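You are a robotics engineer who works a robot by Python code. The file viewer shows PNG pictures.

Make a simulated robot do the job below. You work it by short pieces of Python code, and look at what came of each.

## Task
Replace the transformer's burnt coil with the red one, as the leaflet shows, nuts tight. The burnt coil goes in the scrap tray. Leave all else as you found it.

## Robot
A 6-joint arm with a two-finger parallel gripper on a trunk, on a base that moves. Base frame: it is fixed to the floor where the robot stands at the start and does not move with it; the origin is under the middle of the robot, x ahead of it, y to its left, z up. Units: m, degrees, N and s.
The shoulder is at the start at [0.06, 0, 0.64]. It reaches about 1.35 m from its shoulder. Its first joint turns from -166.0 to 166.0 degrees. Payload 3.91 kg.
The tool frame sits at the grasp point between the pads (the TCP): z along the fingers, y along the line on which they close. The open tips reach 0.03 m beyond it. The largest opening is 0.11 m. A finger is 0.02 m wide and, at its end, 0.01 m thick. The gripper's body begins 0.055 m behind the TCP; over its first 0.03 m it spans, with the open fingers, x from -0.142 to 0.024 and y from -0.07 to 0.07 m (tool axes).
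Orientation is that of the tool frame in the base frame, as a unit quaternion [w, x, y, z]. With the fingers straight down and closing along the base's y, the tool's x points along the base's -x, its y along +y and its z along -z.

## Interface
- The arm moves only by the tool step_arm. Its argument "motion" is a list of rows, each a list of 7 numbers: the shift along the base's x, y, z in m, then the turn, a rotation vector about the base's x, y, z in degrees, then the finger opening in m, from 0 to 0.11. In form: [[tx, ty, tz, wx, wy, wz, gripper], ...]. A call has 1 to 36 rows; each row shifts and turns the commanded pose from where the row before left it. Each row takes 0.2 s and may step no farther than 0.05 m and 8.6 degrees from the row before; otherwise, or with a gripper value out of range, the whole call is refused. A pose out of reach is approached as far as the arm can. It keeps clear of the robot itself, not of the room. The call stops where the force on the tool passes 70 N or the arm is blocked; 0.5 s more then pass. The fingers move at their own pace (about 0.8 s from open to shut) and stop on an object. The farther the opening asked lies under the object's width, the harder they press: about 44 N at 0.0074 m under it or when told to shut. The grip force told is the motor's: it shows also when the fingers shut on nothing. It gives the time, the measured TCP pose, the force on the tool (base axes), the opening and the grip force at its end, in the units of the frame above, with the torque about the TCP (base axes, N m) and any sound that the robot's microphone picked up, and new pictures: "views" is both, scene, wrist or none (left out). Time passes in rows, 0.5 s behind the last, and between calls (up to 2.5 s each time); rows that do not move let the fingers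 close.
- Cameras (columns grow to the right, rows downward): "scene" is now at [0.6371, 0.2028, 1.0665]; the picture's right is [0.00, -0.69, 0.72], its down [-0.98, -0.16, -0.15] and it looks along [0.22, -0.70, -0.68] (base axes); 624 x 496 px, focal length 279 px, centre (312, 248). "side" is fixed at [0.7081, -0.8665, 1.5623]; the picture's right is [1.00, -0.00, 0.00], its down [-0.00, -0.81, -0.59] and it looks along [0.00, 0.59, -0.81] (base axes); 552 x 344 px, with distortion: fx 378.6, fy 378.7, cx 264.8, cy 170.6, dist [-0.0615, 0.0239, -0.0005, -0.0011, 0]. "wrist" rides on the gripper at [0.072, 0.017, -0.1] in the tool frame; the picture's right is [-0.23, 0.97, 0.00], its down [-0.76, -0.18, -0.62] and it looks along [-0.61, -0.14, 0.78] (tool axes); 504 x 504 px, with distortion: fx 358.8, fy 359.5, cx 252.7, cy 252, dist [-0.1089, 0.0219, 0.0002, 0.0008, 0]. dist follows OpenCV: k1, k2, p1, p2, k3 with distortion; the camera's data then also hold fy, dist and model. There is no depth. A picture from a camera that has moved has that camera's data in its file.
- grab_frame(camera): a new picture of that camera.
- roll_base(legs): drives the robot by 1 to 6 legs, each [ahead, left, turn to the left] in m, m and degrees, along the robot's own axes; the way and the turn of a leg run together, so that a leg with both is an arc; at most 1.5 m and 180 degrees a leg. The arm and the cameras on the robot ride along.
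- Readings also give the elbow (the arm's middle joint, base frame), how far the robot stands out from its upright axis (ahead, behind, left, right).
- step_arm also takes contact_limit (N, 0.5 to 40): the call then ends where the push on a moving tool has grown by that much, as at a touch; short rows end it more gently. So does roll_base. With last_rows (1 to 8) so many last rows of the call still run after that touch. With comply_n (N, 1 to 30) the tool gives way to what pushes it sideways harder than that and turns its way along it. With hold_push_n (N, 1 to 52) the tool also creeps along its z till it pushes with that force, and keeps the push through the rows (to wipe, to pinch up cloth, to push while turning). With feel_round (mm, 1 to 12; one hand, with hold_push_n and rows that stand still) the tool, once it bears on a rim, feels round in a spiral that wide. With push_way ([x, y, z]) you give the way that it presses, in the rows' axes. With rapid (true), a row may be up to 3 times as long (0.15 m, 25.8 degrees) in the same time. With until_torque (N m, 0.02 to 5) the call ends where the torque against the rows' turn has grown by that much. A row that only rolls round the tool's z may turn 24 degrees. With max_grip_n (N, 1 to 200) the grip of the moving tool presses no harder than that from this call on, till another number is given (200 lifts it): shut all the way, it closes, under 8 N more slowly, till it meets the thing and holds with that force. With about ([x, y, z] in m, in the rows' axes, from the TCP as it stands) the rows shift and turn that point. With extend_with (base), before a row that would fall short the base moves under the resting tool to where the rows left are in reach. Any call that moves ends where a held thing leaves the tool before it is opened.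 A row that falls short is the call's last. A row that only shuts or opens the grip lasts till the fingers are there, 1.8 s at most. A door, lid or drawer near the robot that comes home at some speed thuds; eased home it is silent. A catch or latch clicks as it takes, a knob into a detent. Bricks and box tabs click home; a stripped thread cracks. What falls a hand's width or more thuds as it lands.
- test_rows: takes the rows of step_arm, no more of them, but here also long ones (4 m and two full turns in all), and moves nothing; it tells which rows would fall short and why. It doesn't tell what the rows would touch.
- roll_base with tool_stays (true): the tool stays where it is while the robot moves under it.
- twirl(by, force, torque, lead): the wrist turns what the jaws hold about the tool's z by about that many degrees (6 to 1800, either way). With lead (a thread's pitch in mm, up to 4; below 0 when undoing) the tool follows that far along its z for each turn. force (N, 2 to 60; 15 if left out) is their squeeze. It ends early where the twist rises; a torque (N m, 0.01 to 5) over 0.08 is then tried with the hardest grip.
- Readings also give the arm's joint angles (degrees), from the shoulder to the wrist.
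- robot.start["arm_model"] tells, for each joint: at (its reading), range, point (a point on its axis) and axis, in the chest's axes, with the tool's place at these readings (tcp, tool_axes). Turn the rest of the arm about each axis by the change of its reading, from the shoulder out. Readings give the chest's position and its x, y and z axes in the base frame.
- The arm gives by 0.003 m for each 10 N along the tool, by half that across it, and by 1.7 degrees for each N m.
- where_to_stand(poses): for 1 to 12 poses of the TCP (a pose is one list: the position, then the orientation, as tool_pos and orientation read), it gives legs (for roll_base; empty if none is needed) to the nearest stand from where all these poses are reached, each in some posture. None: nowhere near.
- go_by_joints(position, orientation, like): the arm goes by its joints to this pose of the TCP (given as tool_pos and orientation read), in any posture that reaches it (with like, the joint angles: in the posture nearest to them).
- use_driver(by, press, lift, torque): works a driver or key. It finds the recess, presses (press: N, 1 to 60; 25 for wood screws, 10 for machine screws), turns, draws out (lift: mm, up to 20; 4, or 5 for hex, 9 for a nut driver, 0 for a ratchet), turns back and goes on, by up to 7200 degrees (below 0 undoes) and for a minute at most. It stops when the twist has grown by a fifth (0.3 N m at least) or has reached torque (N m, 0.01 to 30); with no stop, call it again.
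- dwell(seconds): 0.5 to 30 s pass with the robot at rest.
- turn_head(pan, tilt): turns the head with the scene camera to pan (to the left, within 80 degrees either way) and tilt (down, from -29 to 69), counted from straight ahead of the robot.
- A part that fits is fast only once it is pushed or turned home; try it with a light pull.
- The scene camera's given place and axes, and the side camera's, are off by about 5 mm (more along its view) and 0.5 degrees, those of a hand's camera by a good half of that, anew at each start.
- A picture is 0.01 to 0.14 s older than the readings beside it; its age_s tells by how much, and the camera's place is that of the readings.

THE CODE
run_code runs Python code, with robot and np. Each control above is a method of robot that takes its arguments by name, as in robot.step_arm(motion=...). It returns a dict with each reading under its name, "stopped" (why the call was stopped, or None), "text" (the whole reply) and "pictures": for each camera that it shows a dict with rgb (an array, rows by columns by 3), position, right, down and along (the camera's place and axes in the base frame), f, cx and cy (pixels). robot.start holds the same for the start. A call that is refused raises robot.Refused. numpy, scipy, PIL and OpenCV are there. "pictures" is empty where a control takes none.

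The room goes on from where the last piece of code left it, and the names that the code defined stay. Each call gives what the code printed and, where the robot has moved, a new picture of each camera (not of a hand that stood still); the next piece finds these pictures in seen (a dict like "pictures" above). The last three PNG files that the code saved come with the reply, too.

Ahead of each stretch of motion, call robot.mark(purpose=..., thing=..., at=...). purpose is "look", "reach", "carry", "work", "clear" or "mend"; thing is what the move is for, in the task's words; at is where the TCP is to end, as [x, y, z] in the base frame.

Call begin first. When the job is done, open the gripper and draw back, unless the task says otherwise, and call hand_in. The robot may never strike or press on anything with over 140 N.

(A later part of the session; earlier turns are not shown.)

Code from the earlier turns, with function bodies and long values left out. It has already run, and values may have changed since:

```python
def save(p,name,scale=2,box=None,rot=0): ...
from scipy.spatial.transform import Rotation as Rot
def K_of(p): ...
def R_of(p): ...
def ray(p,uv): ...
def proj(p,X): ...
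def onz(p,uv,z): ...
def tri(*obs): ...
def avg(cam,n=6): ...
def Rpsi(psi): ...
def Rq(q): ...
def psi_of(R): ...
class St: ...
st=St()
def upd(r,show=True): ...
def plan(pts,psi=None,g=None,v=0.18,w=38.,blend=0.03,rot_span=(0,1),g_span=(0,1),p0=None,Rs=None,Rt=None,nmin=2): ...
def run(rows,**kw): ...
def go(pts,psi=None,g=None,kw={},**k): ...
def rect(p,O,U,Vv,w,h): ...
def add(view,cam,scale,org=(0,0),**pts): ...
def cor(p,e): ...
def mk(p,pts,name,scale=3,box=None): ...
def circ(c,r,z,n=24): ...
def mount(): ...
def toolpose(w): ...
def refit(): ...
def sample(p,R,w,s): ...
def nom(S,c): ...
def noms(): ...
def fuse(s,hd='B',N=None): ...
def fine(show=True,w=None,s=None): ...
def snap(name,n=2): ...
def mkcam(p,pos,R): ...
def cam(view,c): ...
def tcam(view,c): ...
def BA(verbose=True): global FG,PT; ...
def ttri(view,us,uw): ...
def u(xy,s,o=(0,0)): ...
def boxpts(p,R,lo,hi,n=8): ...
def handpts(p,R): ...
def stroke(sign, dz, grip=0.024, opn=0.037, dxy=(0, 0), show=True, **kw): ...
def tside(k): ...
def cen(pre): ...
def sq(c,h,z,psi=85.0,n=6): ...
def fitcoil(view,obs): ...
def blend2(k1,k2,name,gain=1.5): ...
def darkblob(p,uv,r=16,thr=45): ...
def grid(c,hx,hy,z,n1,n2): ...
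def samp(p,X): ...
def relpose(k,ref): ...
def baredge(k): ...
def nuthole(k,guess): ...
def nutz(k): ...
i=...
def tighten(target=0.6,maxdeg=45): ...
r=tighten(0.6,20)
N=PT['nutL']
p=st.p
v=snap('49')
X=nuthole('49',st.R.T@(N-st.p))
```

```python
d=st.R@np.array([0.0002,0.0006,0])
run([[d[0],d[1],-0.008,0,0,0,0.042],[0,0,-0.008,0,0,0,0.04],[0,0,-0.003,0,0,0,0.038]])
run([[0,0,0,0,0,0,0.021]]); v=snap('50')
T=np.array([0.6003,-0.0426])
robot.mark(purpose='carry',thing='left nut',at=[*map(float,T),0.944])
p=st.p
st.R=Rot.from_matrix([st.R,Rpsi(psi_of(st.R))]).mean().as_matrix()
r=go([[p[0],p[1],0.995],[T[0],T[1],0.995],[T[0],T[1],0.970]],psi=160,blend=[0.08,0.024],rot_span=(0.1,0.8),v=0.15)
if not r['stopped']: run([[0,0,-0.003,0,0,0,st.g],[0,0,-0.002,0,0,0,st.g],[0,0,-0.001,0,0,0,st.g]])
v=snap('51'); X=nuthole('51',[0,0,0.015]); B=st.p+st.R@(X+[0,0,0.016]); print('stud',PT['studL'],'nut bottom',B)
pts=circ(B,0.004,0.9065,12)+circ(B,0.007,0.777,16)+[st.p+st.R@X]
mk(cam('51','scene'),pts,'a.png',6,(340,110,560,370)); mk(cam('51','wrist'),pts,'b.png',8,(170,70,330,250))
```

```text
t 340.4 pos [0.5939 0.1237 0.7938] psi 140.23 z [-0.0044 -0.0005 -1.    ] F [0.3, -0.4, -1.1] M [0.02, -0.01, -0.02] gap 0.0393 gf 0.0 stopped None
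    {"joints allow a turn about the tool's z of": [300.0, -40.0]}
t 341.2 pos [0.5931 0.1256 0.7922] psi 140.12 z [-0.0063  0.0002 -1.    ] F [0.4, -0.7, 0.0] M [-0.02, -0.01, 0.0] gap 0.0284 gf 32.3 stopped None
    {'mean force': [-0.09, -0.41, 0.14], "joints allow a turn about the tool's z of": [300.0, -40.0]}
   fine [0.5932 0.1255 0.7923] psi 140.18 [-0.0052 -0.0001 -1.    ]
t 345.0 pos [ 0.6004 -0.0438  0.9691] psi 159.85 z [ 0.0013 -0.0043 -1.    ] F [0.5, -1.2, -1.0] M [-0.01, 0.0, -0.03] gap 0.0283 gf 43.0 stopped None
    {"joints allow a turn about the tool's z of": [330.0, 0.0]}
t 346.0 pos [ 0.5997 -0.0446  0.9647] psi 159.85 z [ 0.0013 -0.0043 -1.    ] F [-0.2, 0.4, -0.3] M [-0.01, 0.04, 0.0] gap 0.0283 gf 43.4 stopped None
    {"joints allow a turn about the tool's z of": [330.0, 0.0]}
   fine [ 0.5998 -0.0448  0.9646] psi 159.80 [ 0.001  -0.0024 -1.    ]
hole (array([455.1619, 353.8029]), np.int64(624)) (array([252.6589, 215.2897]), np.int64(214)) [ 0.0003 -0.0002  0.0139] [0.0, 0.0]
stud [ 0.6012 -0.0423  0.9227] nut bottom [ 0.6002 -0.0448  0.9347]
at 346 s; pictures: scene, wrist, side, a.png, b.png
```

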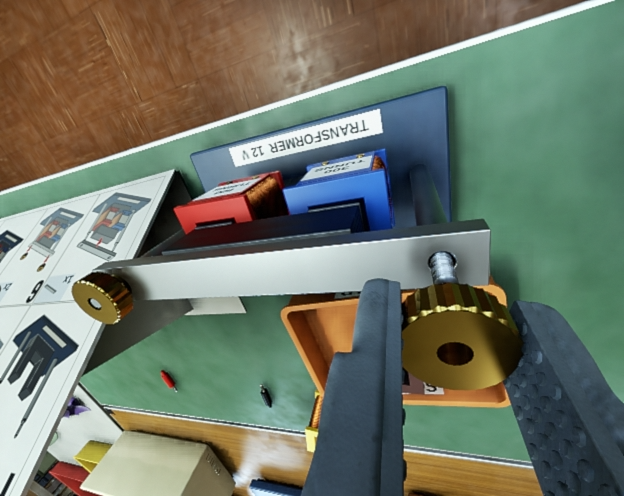

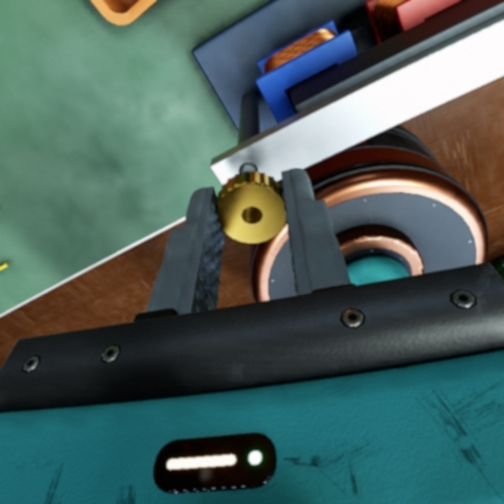

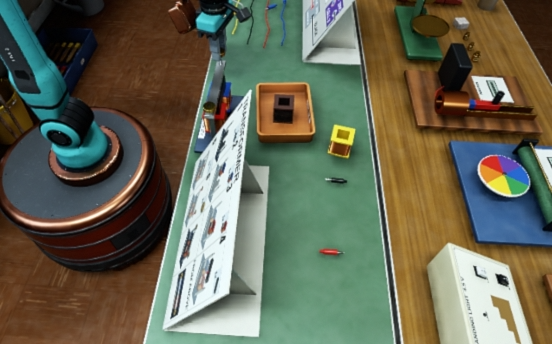

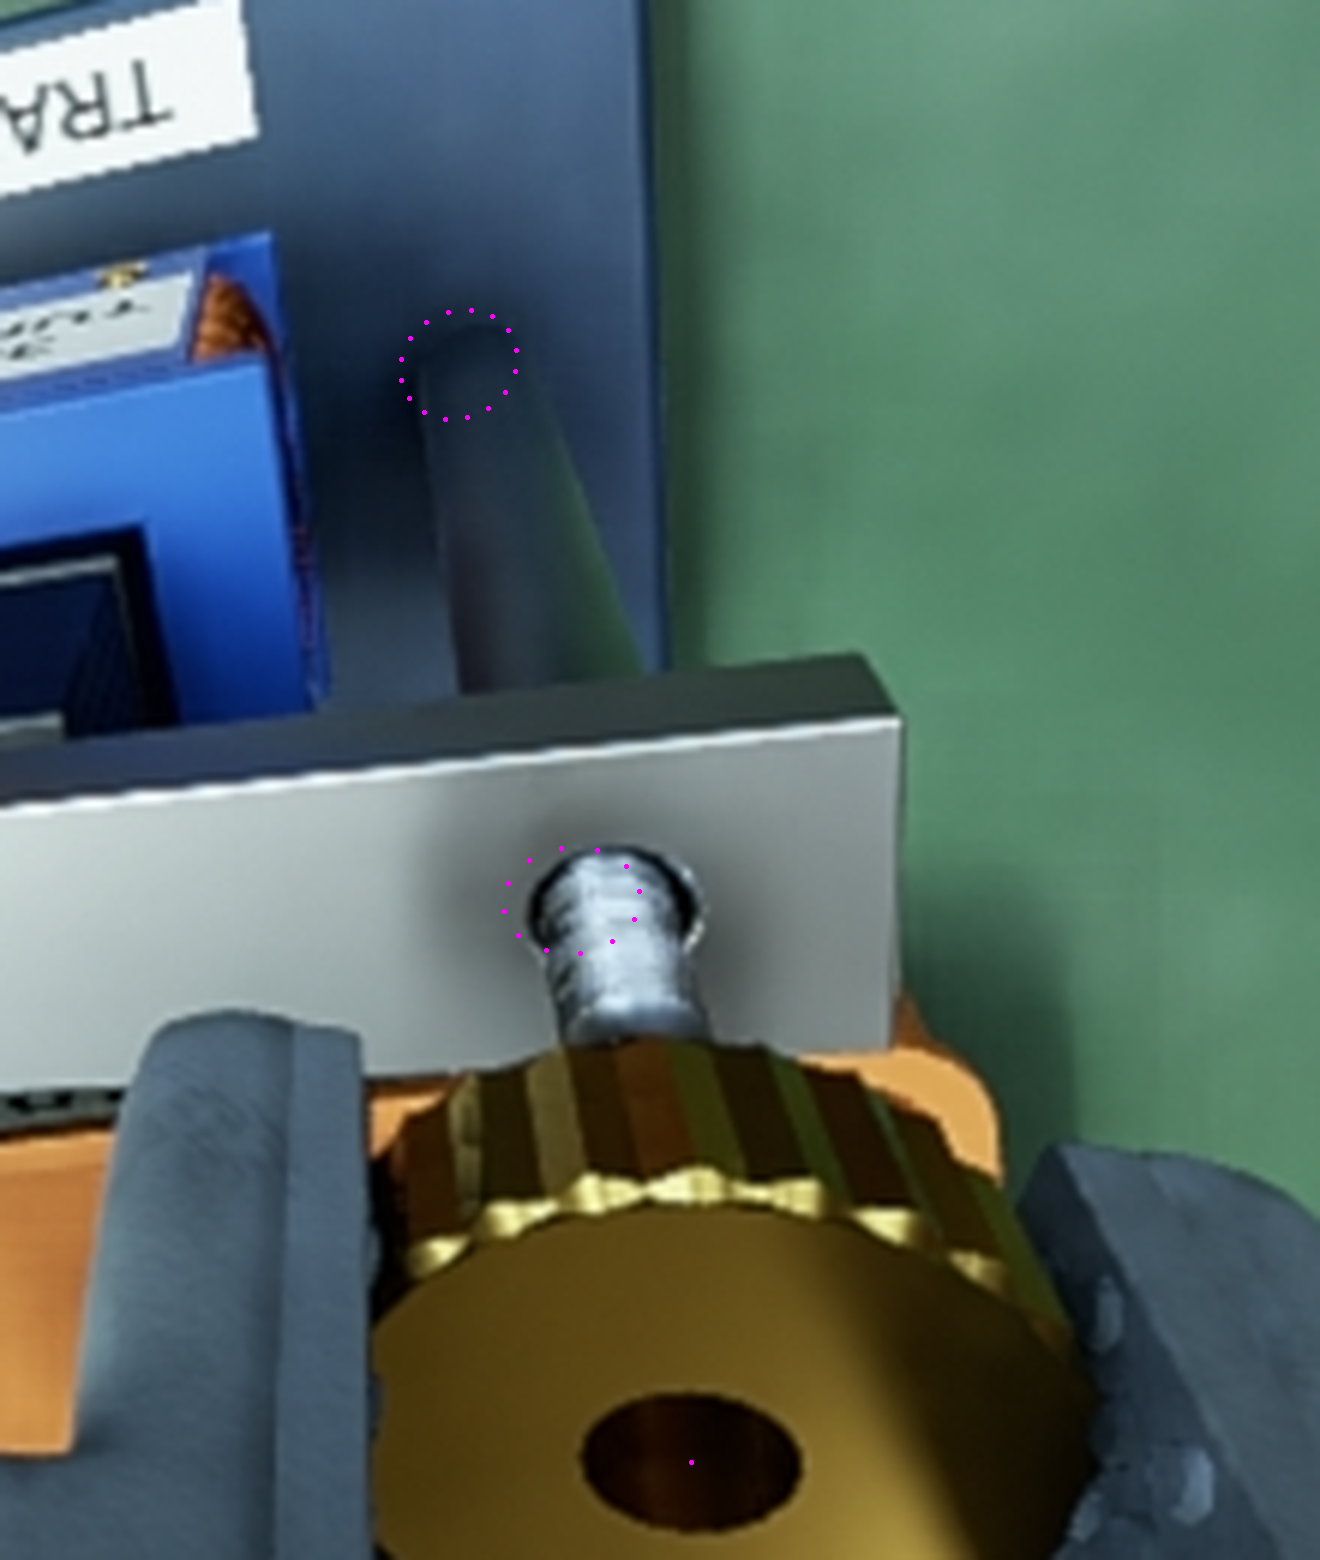

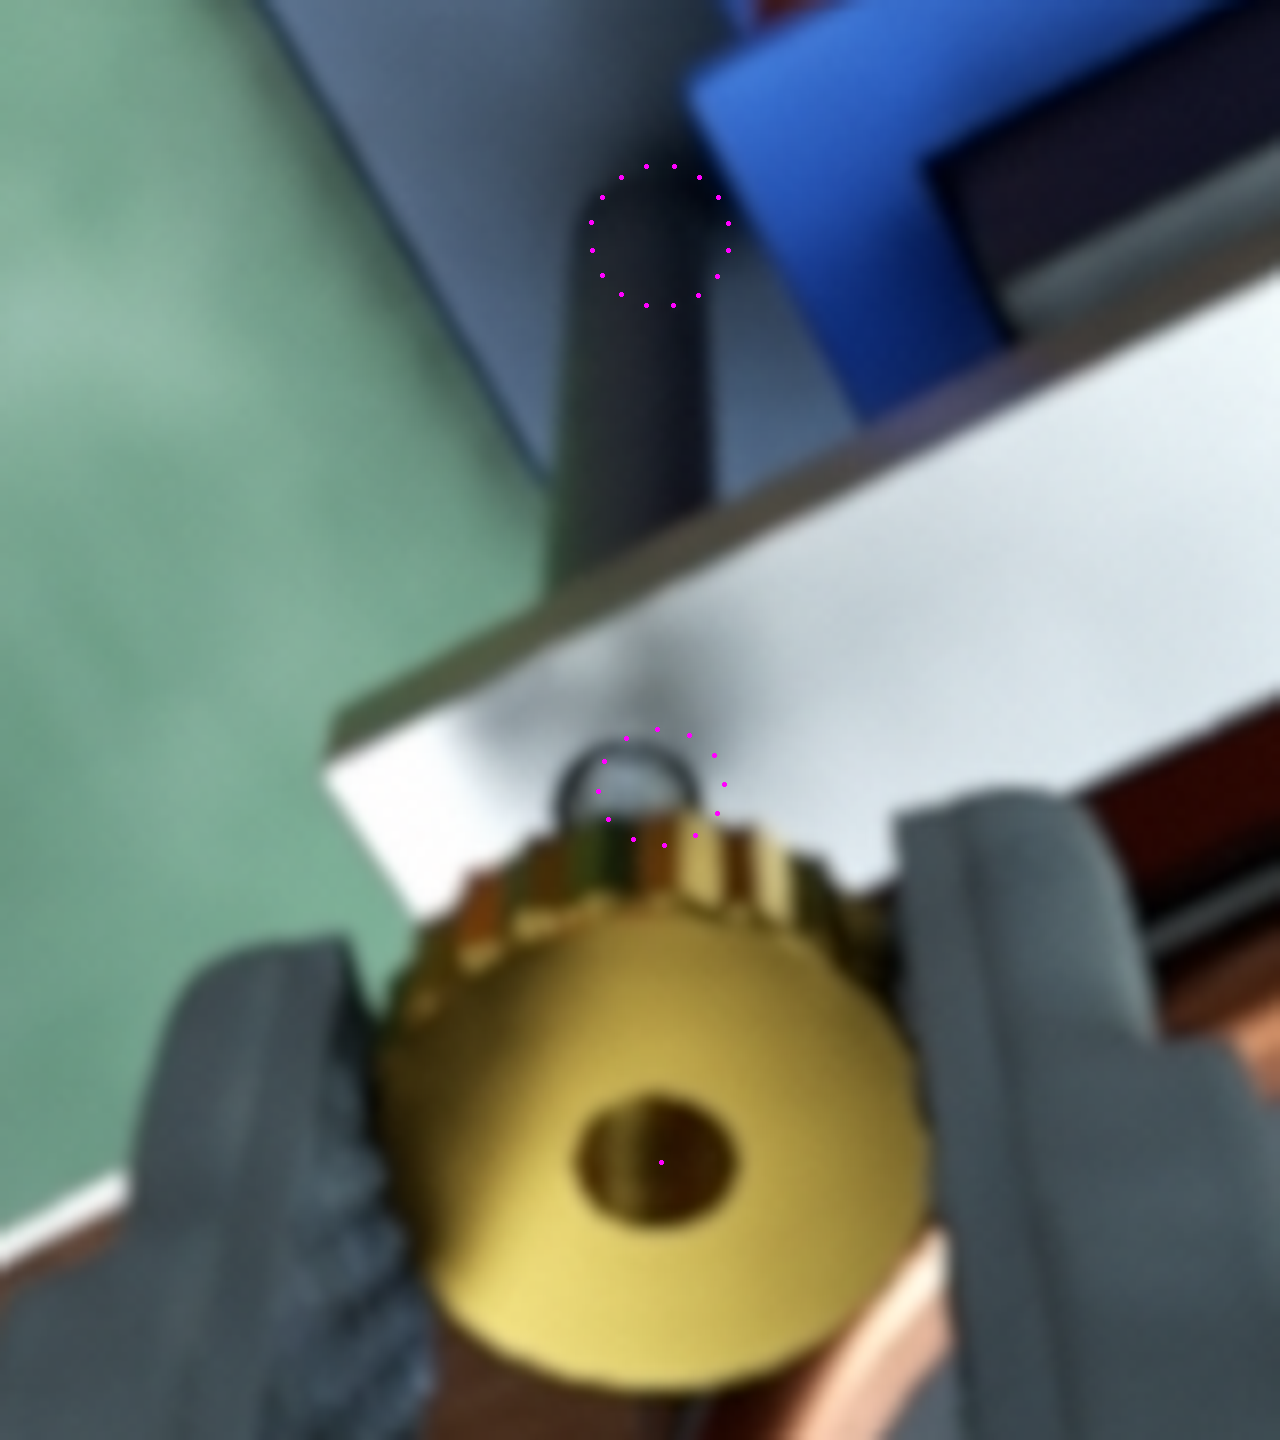

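```python
print(st.p, psi_of(st.R), st.g)
print({k:np.round(v,4) for k,v in PT.items()})
```

```text
[ 0.5998 -0.0448  0.9646] 159.79991535433166 0.021
{'BBFL': array([ 0.6264, -0.0649,  0.8068]), 'BTFL': array([ 0.6265, -0.064 ,  0.8605]), 'BTFR': array([ 0.622 , -0.1198,  0.862 ]), 'BTNL': array([ 0.5715, -0.0597,  0.862 ]), 'BTNR': array([ 0.5668, -0.115 ,  0.862 ]), 'BarBFL': array([ 0.6146, -0.0271,  0.8976]), 'BarBNL': array([ 0.5909, -0.0263,  0.8968]), 'BarFL': array([ 0.6143, -0.0274,  0.9062]), 'BarNL': array([ 0.5909, -0.0258,  0.9061]), 'KTFL': array([ 0.6196, -0.1456,  0.8627]), 'KTFR': array([ 0.6149, -0.2008,  0.8611]), 'KTNL': array([ 0.5645, -0.1413,  0.861 ]), 'KTNR': array([ 0.5595, -0.196 ,  0.8604]), 'LabFL': array([ 0.5645, -0.0624,  0.7767]), 'LabFR': array([ 0.5527, -0.1924,  0.7767]), 'LabNL': array([ 0.5481, -0.0609,  0.7766]), 'LabNR': array([ 0.5367, -0.1908,  0.7765]), 'LegFL': array([ 0.6056, -0.1568,  0.8663]), 'LegFR': array([ 0.6034, -0.1864,  0.8658]), 'LegNL': array([ 0.5763, -0.1543,  0.8662]), 'LegNR': array([ 0.5735, -0.1837,  0.8656]), 'PFL': array([ 0.6555, -0.0266,  0.7756]), 'PNL': array([ 0.5492, -0.0176,  0.774 ]), 'PNR': array([ 0.531 , -0.2336,  0.7746]), 'RTFL': array([0.6315, 0.2534, 0.8171]), 'RTFR': array([0.6262, 0.1983, 0.8176]), 'RTNL': array([0.5775, 0.2589, 0.8183]), 'RTNR': array([0.5713, 0.2041, 0.8176]), 'YFL': array([ 0.6129, -0.0767,  0.8948]), 'YFR': array([ 0.603 , -0.1858,  0.896 ]), 'YNL': array([ 0.5832, -0.0745,  0.8951]), 'YNR': array([ 0.5738, -0.1835,  0.8955]), 'YT': array([ 0.9208, -0.2163,  0.8177]), 'barFL': array([0.6813, 0.203 , 0.7702]), 'blackw': array([0.6623, 0.2413, 0.7666]), 'bluew': array([0.7809, 0.2326, 0.7661]), 'foot': array([ 0.7283, -0.2783,  0.7649]), 'foot2': array([0.846 , 0.15  ,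 0.7642]), 'holeL': array([0.6684, 0.1878, 0.7701]), 'holeR': array([0.653 , 0.0121, 0.7703]), 'leafBL': array([ 0.5373, -0.2658,  0.7677]), 'leafBR': array([ 0.5101, -0.6846,  0.7674]), 'leafTL': array([ 0.686 , -0.274 ,  1.0247]), 'leafTR': array([ 0.6606, -0.695 ,  1.0239]), 'nut9': array([ 0.5857, -0.2177,  0.9242]), 'nutL': array([0.5929, 0.1251, 0.7776]), 'nutR': array([0.5925, 0.0691, 0.7778]), 'redw': array([0.7188, 0.2196, 0.7663]), 'studL': array([ 0.6012, -0.0423,  0.9227]), 'studR': array([ 0.5857, -0.2177,  0.9229])}
at 346 s; pictures: none, as the robot has not moved
```

```python
robot.mark(purpose="carry", thing="left nut", at=[0.6008,-0.0424,0.944])
run([[0.00035,0.00115,-0.003,0,0,0,0.021]]*2)
snap('52')
X=nuthole('52',[0.0003,-0.0002,0.0139])
print('nut top world',st.p+st.R@X,'bottom',st.p+st.R@(X+[0,0,0.016]),'stud in tool',st.R.T@(PT['studL']-st.p))
pts=np.vstack([circ(PT['studL'][:2],0.004,PT['studL'][2],16)])
mk(cam('52','scene'),pts,'a.png',5,(324,200,624,440))
mk(cam('52','wrist'),pts,'b.png',5,(100,80,400,330))
```

```text
t 346.7 pos [ 0.6014 -0.0416  0.9594] psi 159.85 z [ 0.0013 -0.0043 -1.    ] F [0.4, 0.1, -0.3] M [-0.01, 0.0, 0.01] gap 0.0283 gf 43.4 stopped None
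    {"joints allow a turn about the tool's z of": [330.0, 0.0]}
   fine [ 0.6011 -0.0418  0.9594] psi 159.80 [ 0.0006 -0.0034 -1.    ]
hole (array([455.093 , 353.7957]), np.int64(629)) (array([252.2699, 215.2113]), np.int64(239)) [ 0.0004 -0.0003  0.014 ] [0.0001, 0.0001]
nut top world [ 0.6016 -0.0417  0.9454] bottom [ 0.6016 -0.0418  0.9294] stud in tool [0.0002 0.0003 0.0367]
at 347 s; pictures: scene, wrist, side, a.png, b.png
```

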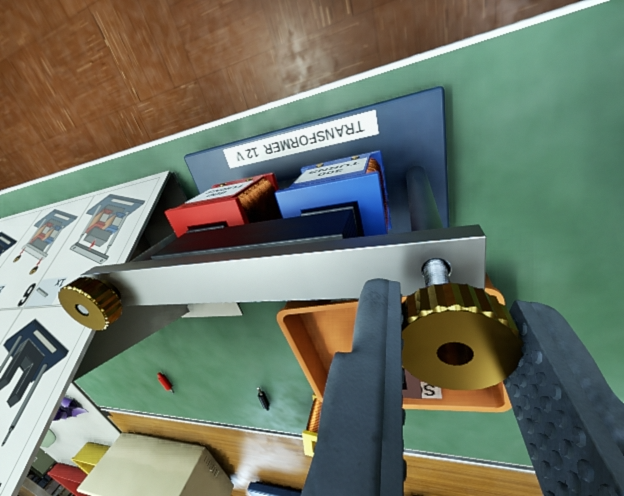

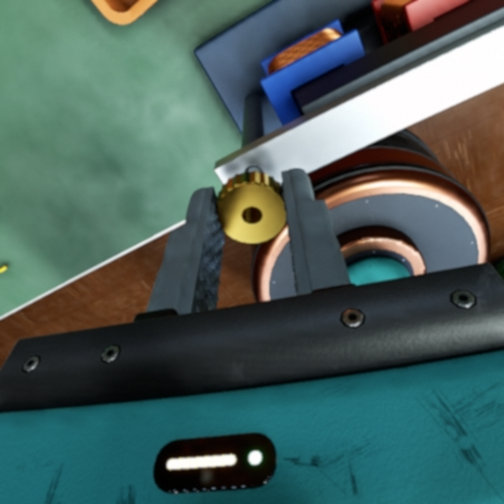

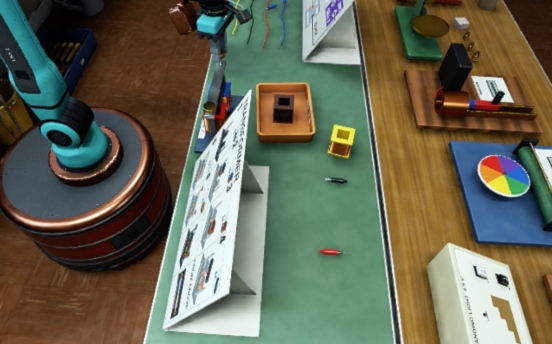

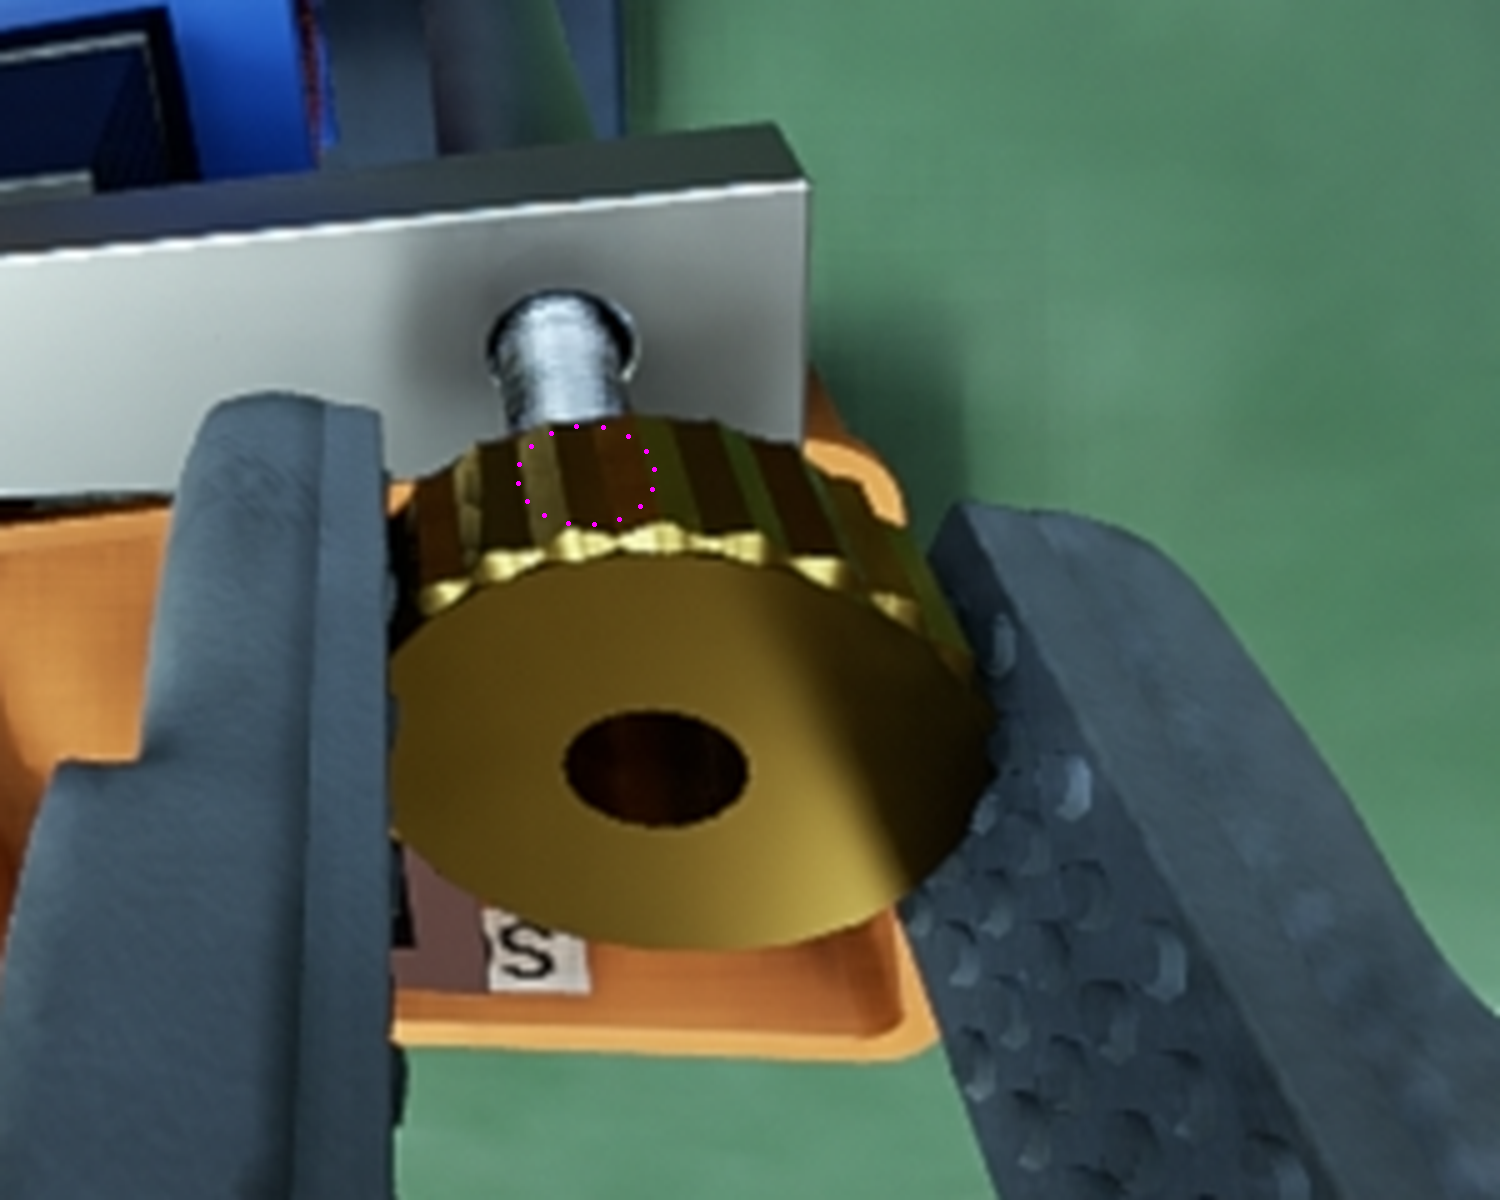

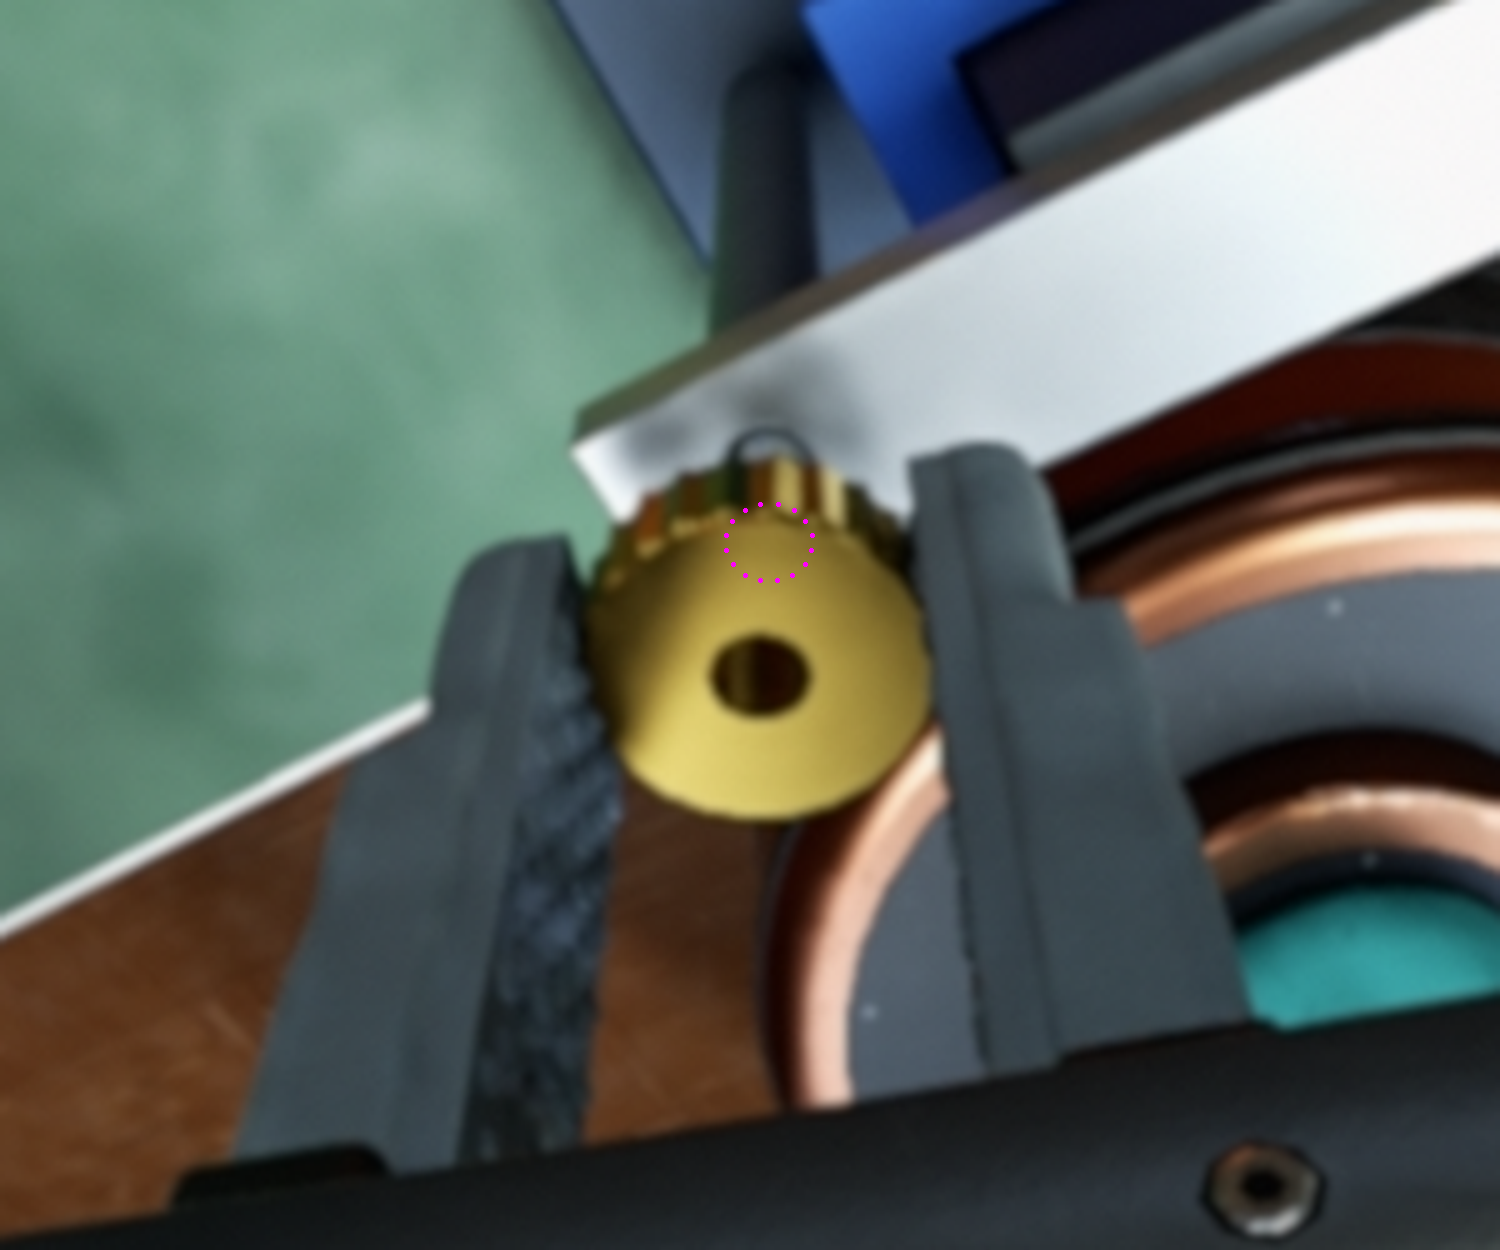

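```python
rows=[[-0.0002,-0.0003,-0.002,0,0,0,0.021]]+[[0,0,-0.002,0,0,0,0.021]]*8
r=run(rows,contact_limit=4)
snap('53')
X=nuthole('53',[0.0003,-0.0002,0.0139])
print('nut top world',st.p+st.R@X,'bottom',st.p+st.R@(X+[0,0,0.016]),'stud in tool',st.R.T@(PT['studL']-st.p))
mk(cam('53','scene'),[],'a.png',4,(324,200,624,440))
mk(cam('53','wrist'),[],'b.png',4,(100,80,400,330))
```

```text
t 349.2 pos [ 0.6013 -0.0414  0.9426] psi 159.85 z [-0.0007 -0.0039 -1.    ] F [0.3, -0.9, 0.5] M [0.0, 0.06, 0.0] gap 0.0268 gf 38.1 stopped stopped in row 9: the force on the tool changed by as much as was asked; the commanded pose now lies on the row's line, as far along as the tool got
    {"joints allow a turn about the tool's z of": [330.0, 0.0], 'stopped in row 9': "the force on the tool changed by as much as was asked; the commanded pose now lies on the row's line, as far along as the tool got"}
   fine [ 0.6002 -0.0423  0.9435] psi 159.82 [-0.0009 -0.004  -1.    ]
hole (array([455.1192, 352.4024]), np.int64(625)) (array([252.1394, 216.3125]), np.int64(208)) [-0.0001 -0.0003  0.014 ] [0.0002, 0.0002]
nut top world [ 0.6003 -0.042   0.9296] bottom [ 0.6003 -0.042   0.9136] stud in tool [ 0.0009 -0.0004  0.0209]
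at 349 s; pictures: scene, wrist, side, a.png, b.png
```

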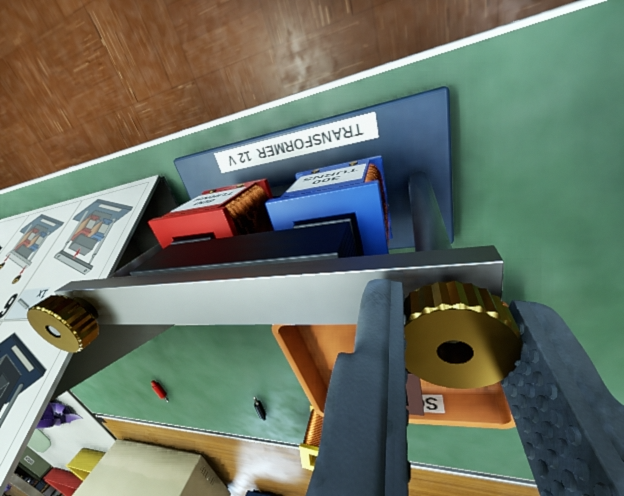

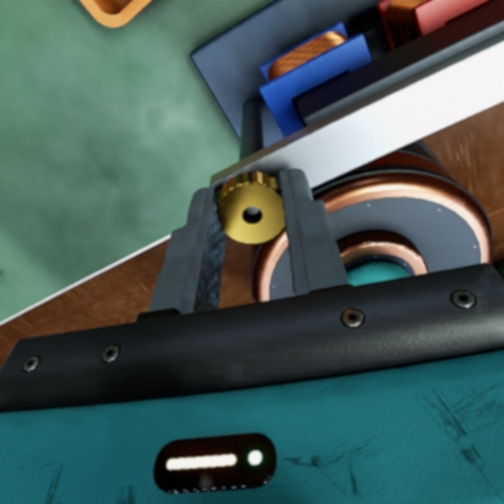

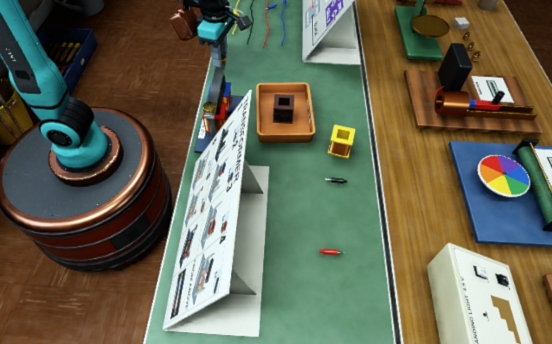

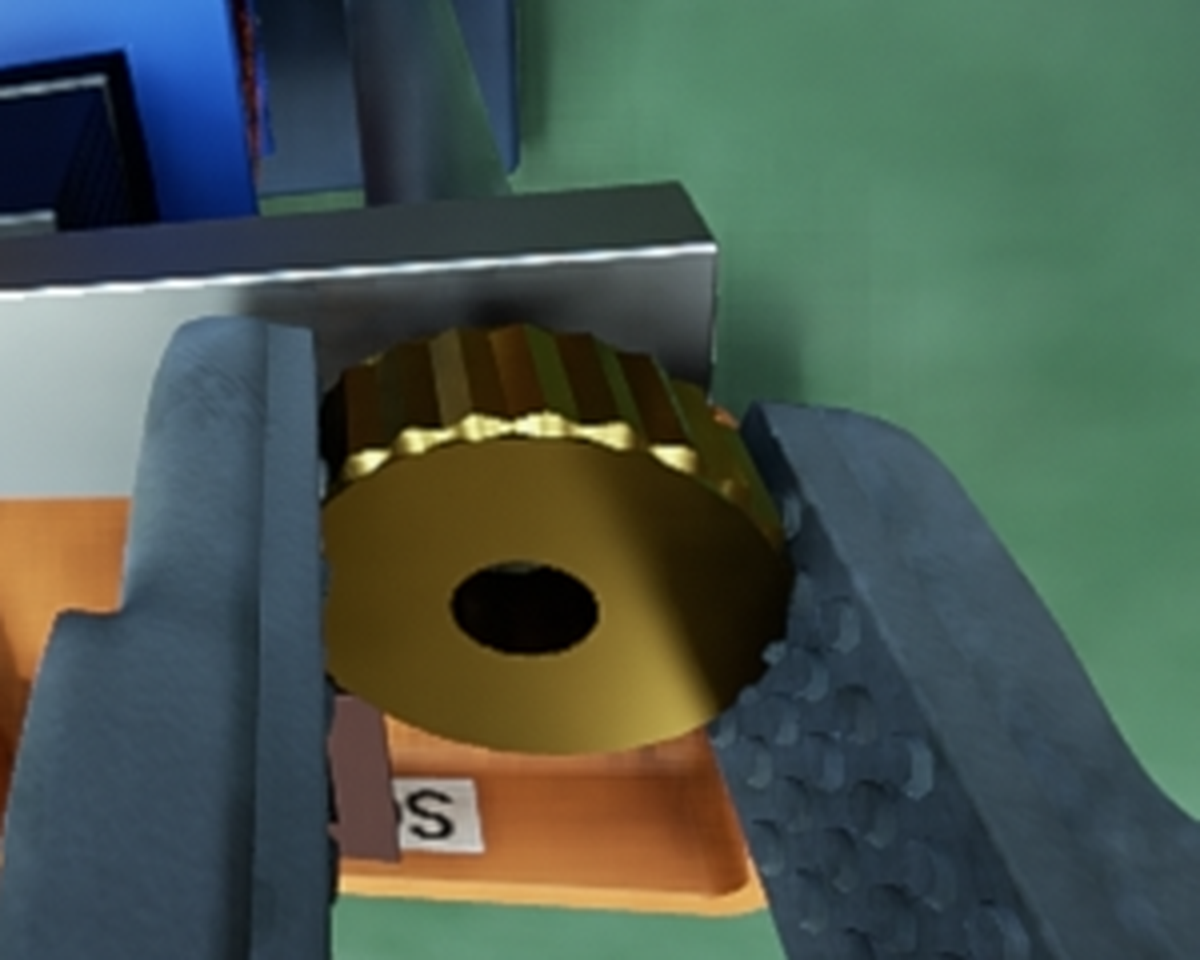

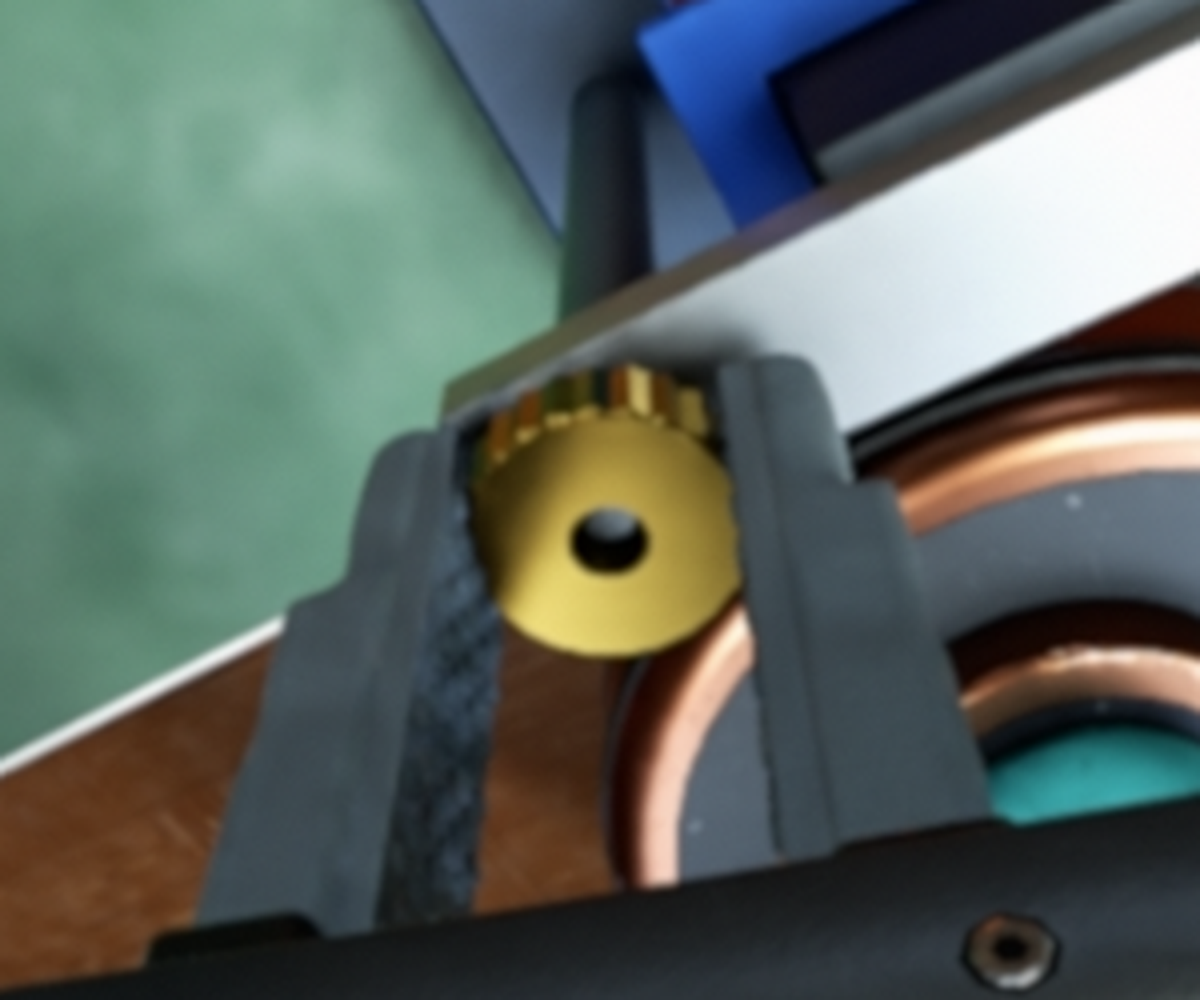

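```python
robot.mark(purpose="work", thing="left nut", at=[0.601,-0.0423,0.9385])
PL=[8,20]+[24]*10+[22,10]
rows=[[0.0003*(i==0),0,-0.0012*(i==0),0,0,-a,0.024] for i,a in enumerate(PL)]
r=run(rows,until_torque=0.2)
snap('54',1)
X=nuthole('54',[0.0003,-0.0002,0.0139])
print('nut top world',st.p+st.R@X,'stud in tool',st.R.T@(PT['studL']-st.p))
mk(cam('54','scene'),[],'a.png',3,(324,200,624,440))
mk(cam('54','wrist'),[],'b.png',3,(100,80,400,330))
```

```text
t 352.5 pos [ 0.6004 -0.042   0.9429] psi -139.76 z [ 0.0019  0.0007 -1.    ] F [-5.7, -0.9, -2.2] M [-0.06, 0.05, 0.03] gap 0.0274 gf 18.6 stopped None
    {"joints allow a turn about the tool's z of": [30.0, -300.0]}
   fine [ 0.6004 -0.0423  0.9426] psi -139.73 [ 0.0019  0.0013 -1.    ]
hole (array([449.5845, 353.7672]), np.int64(580)) (array([252.5267, 215.1105]), np.int64(0)) [0.0007 0.0004 0.0138] [0.0006, 0.0006]
nut top world [ 0.6011 -0.0421  0.9287] stud in tool [0.0006 0.0005 0.0199]
at 353 s; pictures: scene, wrist, side, a.png, b.png
```

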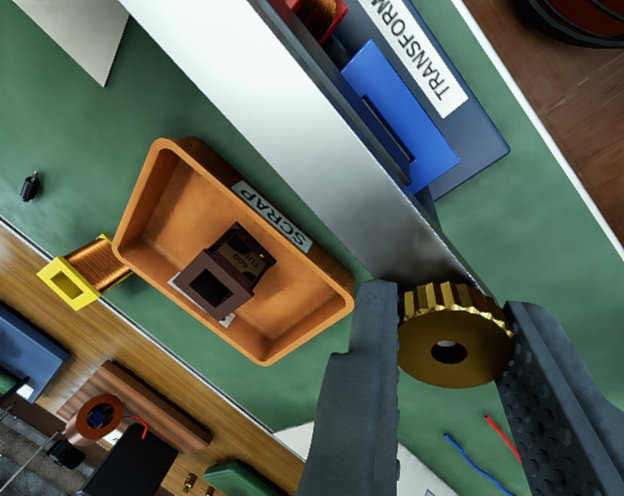

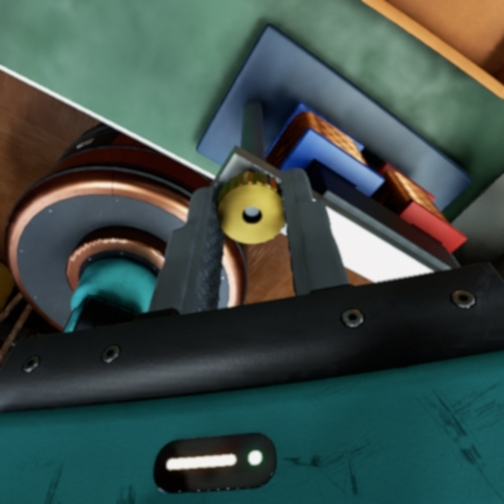

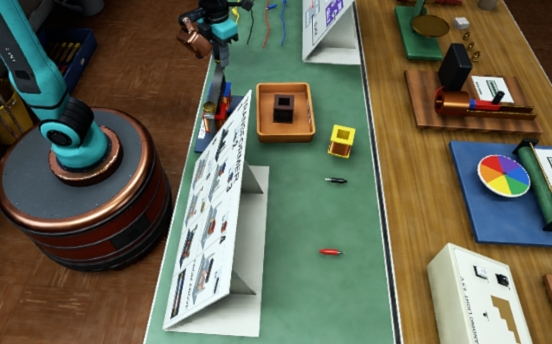

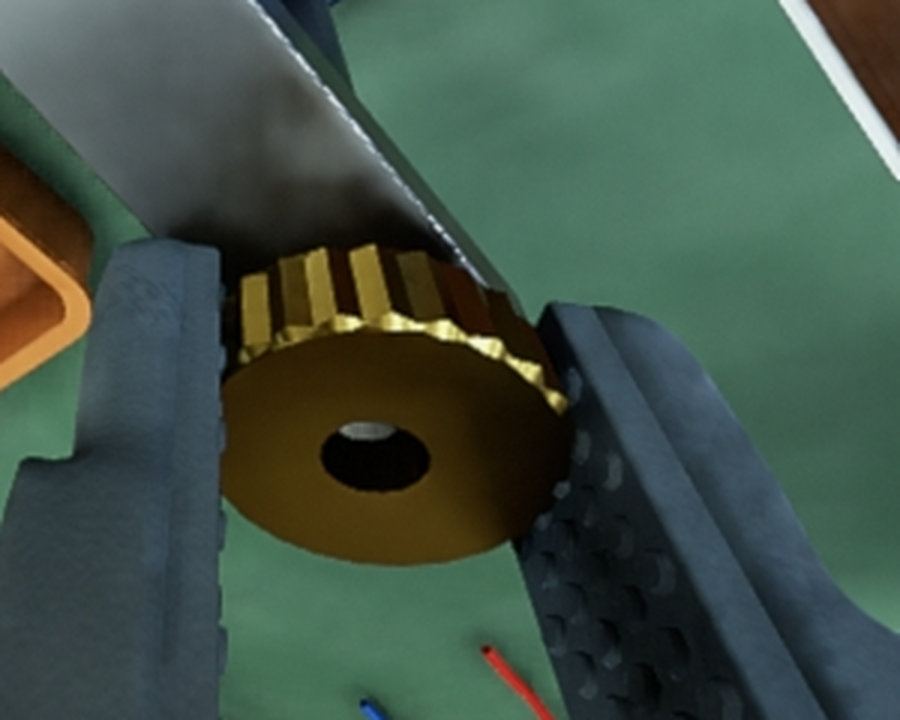

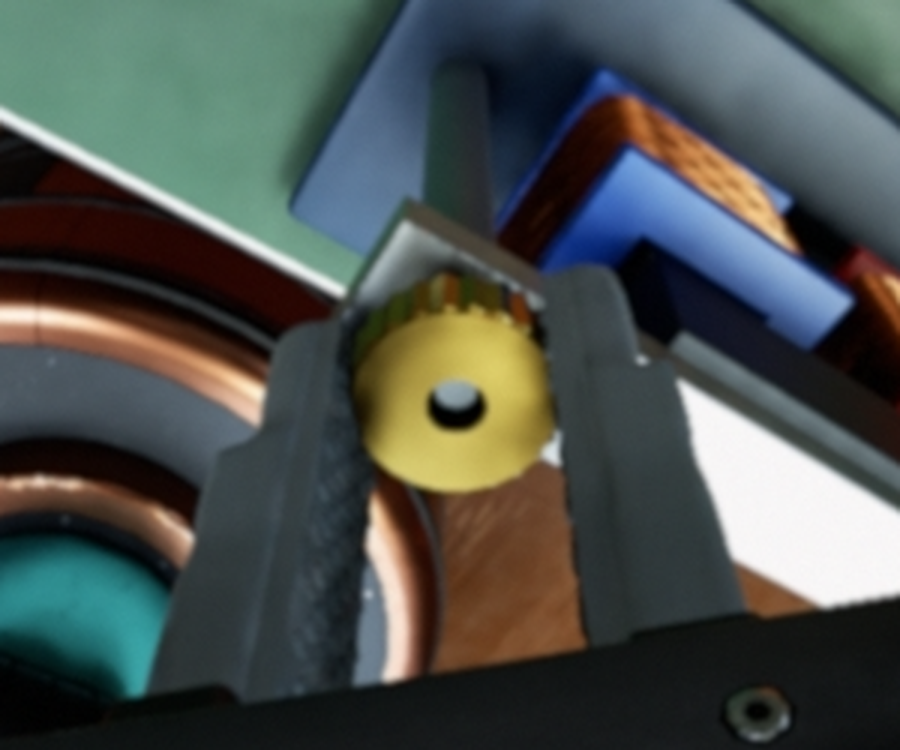

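```python
PROF=[8,20]+[24]*10+[22,10]
for i in range(3):
    r=stroke(-1,-0.001,dxy=(-0.0003*(i==0),0),until_torque=0.2)
    if r['stopped']: break
snap('55',1)
mk(cam('55','scene'),[],'a.png',3,(324,200,624,440))
mk(cam('55','wrist'),[],'b.png',3,(100,80,400,330))
```

```text
t 361.1 [ 0.6006 -0.0433  0.9403] psi -140.1 [-3.2, 0.3, -0.7] [-0.04, -0.01, 0.05] 0.0285 25.6 None None
t 368.8 [ 0.5992 -0.043   0.9404] psi -140.2 [-7.3, -2.6, 0.5] [-0.06, 0.07, 0.04] 0.027 18.9 None None
t 377.4 [ 0.6009 -0.0431  0.939 ] psi -140.1 [-4.6, -0.4, 0.1] [-0.01, 0.01, 0.06] 0.029 26.0 None None
   fine [ 0.6001 -0.0427  0.9385] psi -140.16 [ 0.0024 -0.0005 -1.    ]
at 377 s; pictures: scene, wrist, side, a.png, b.png
```

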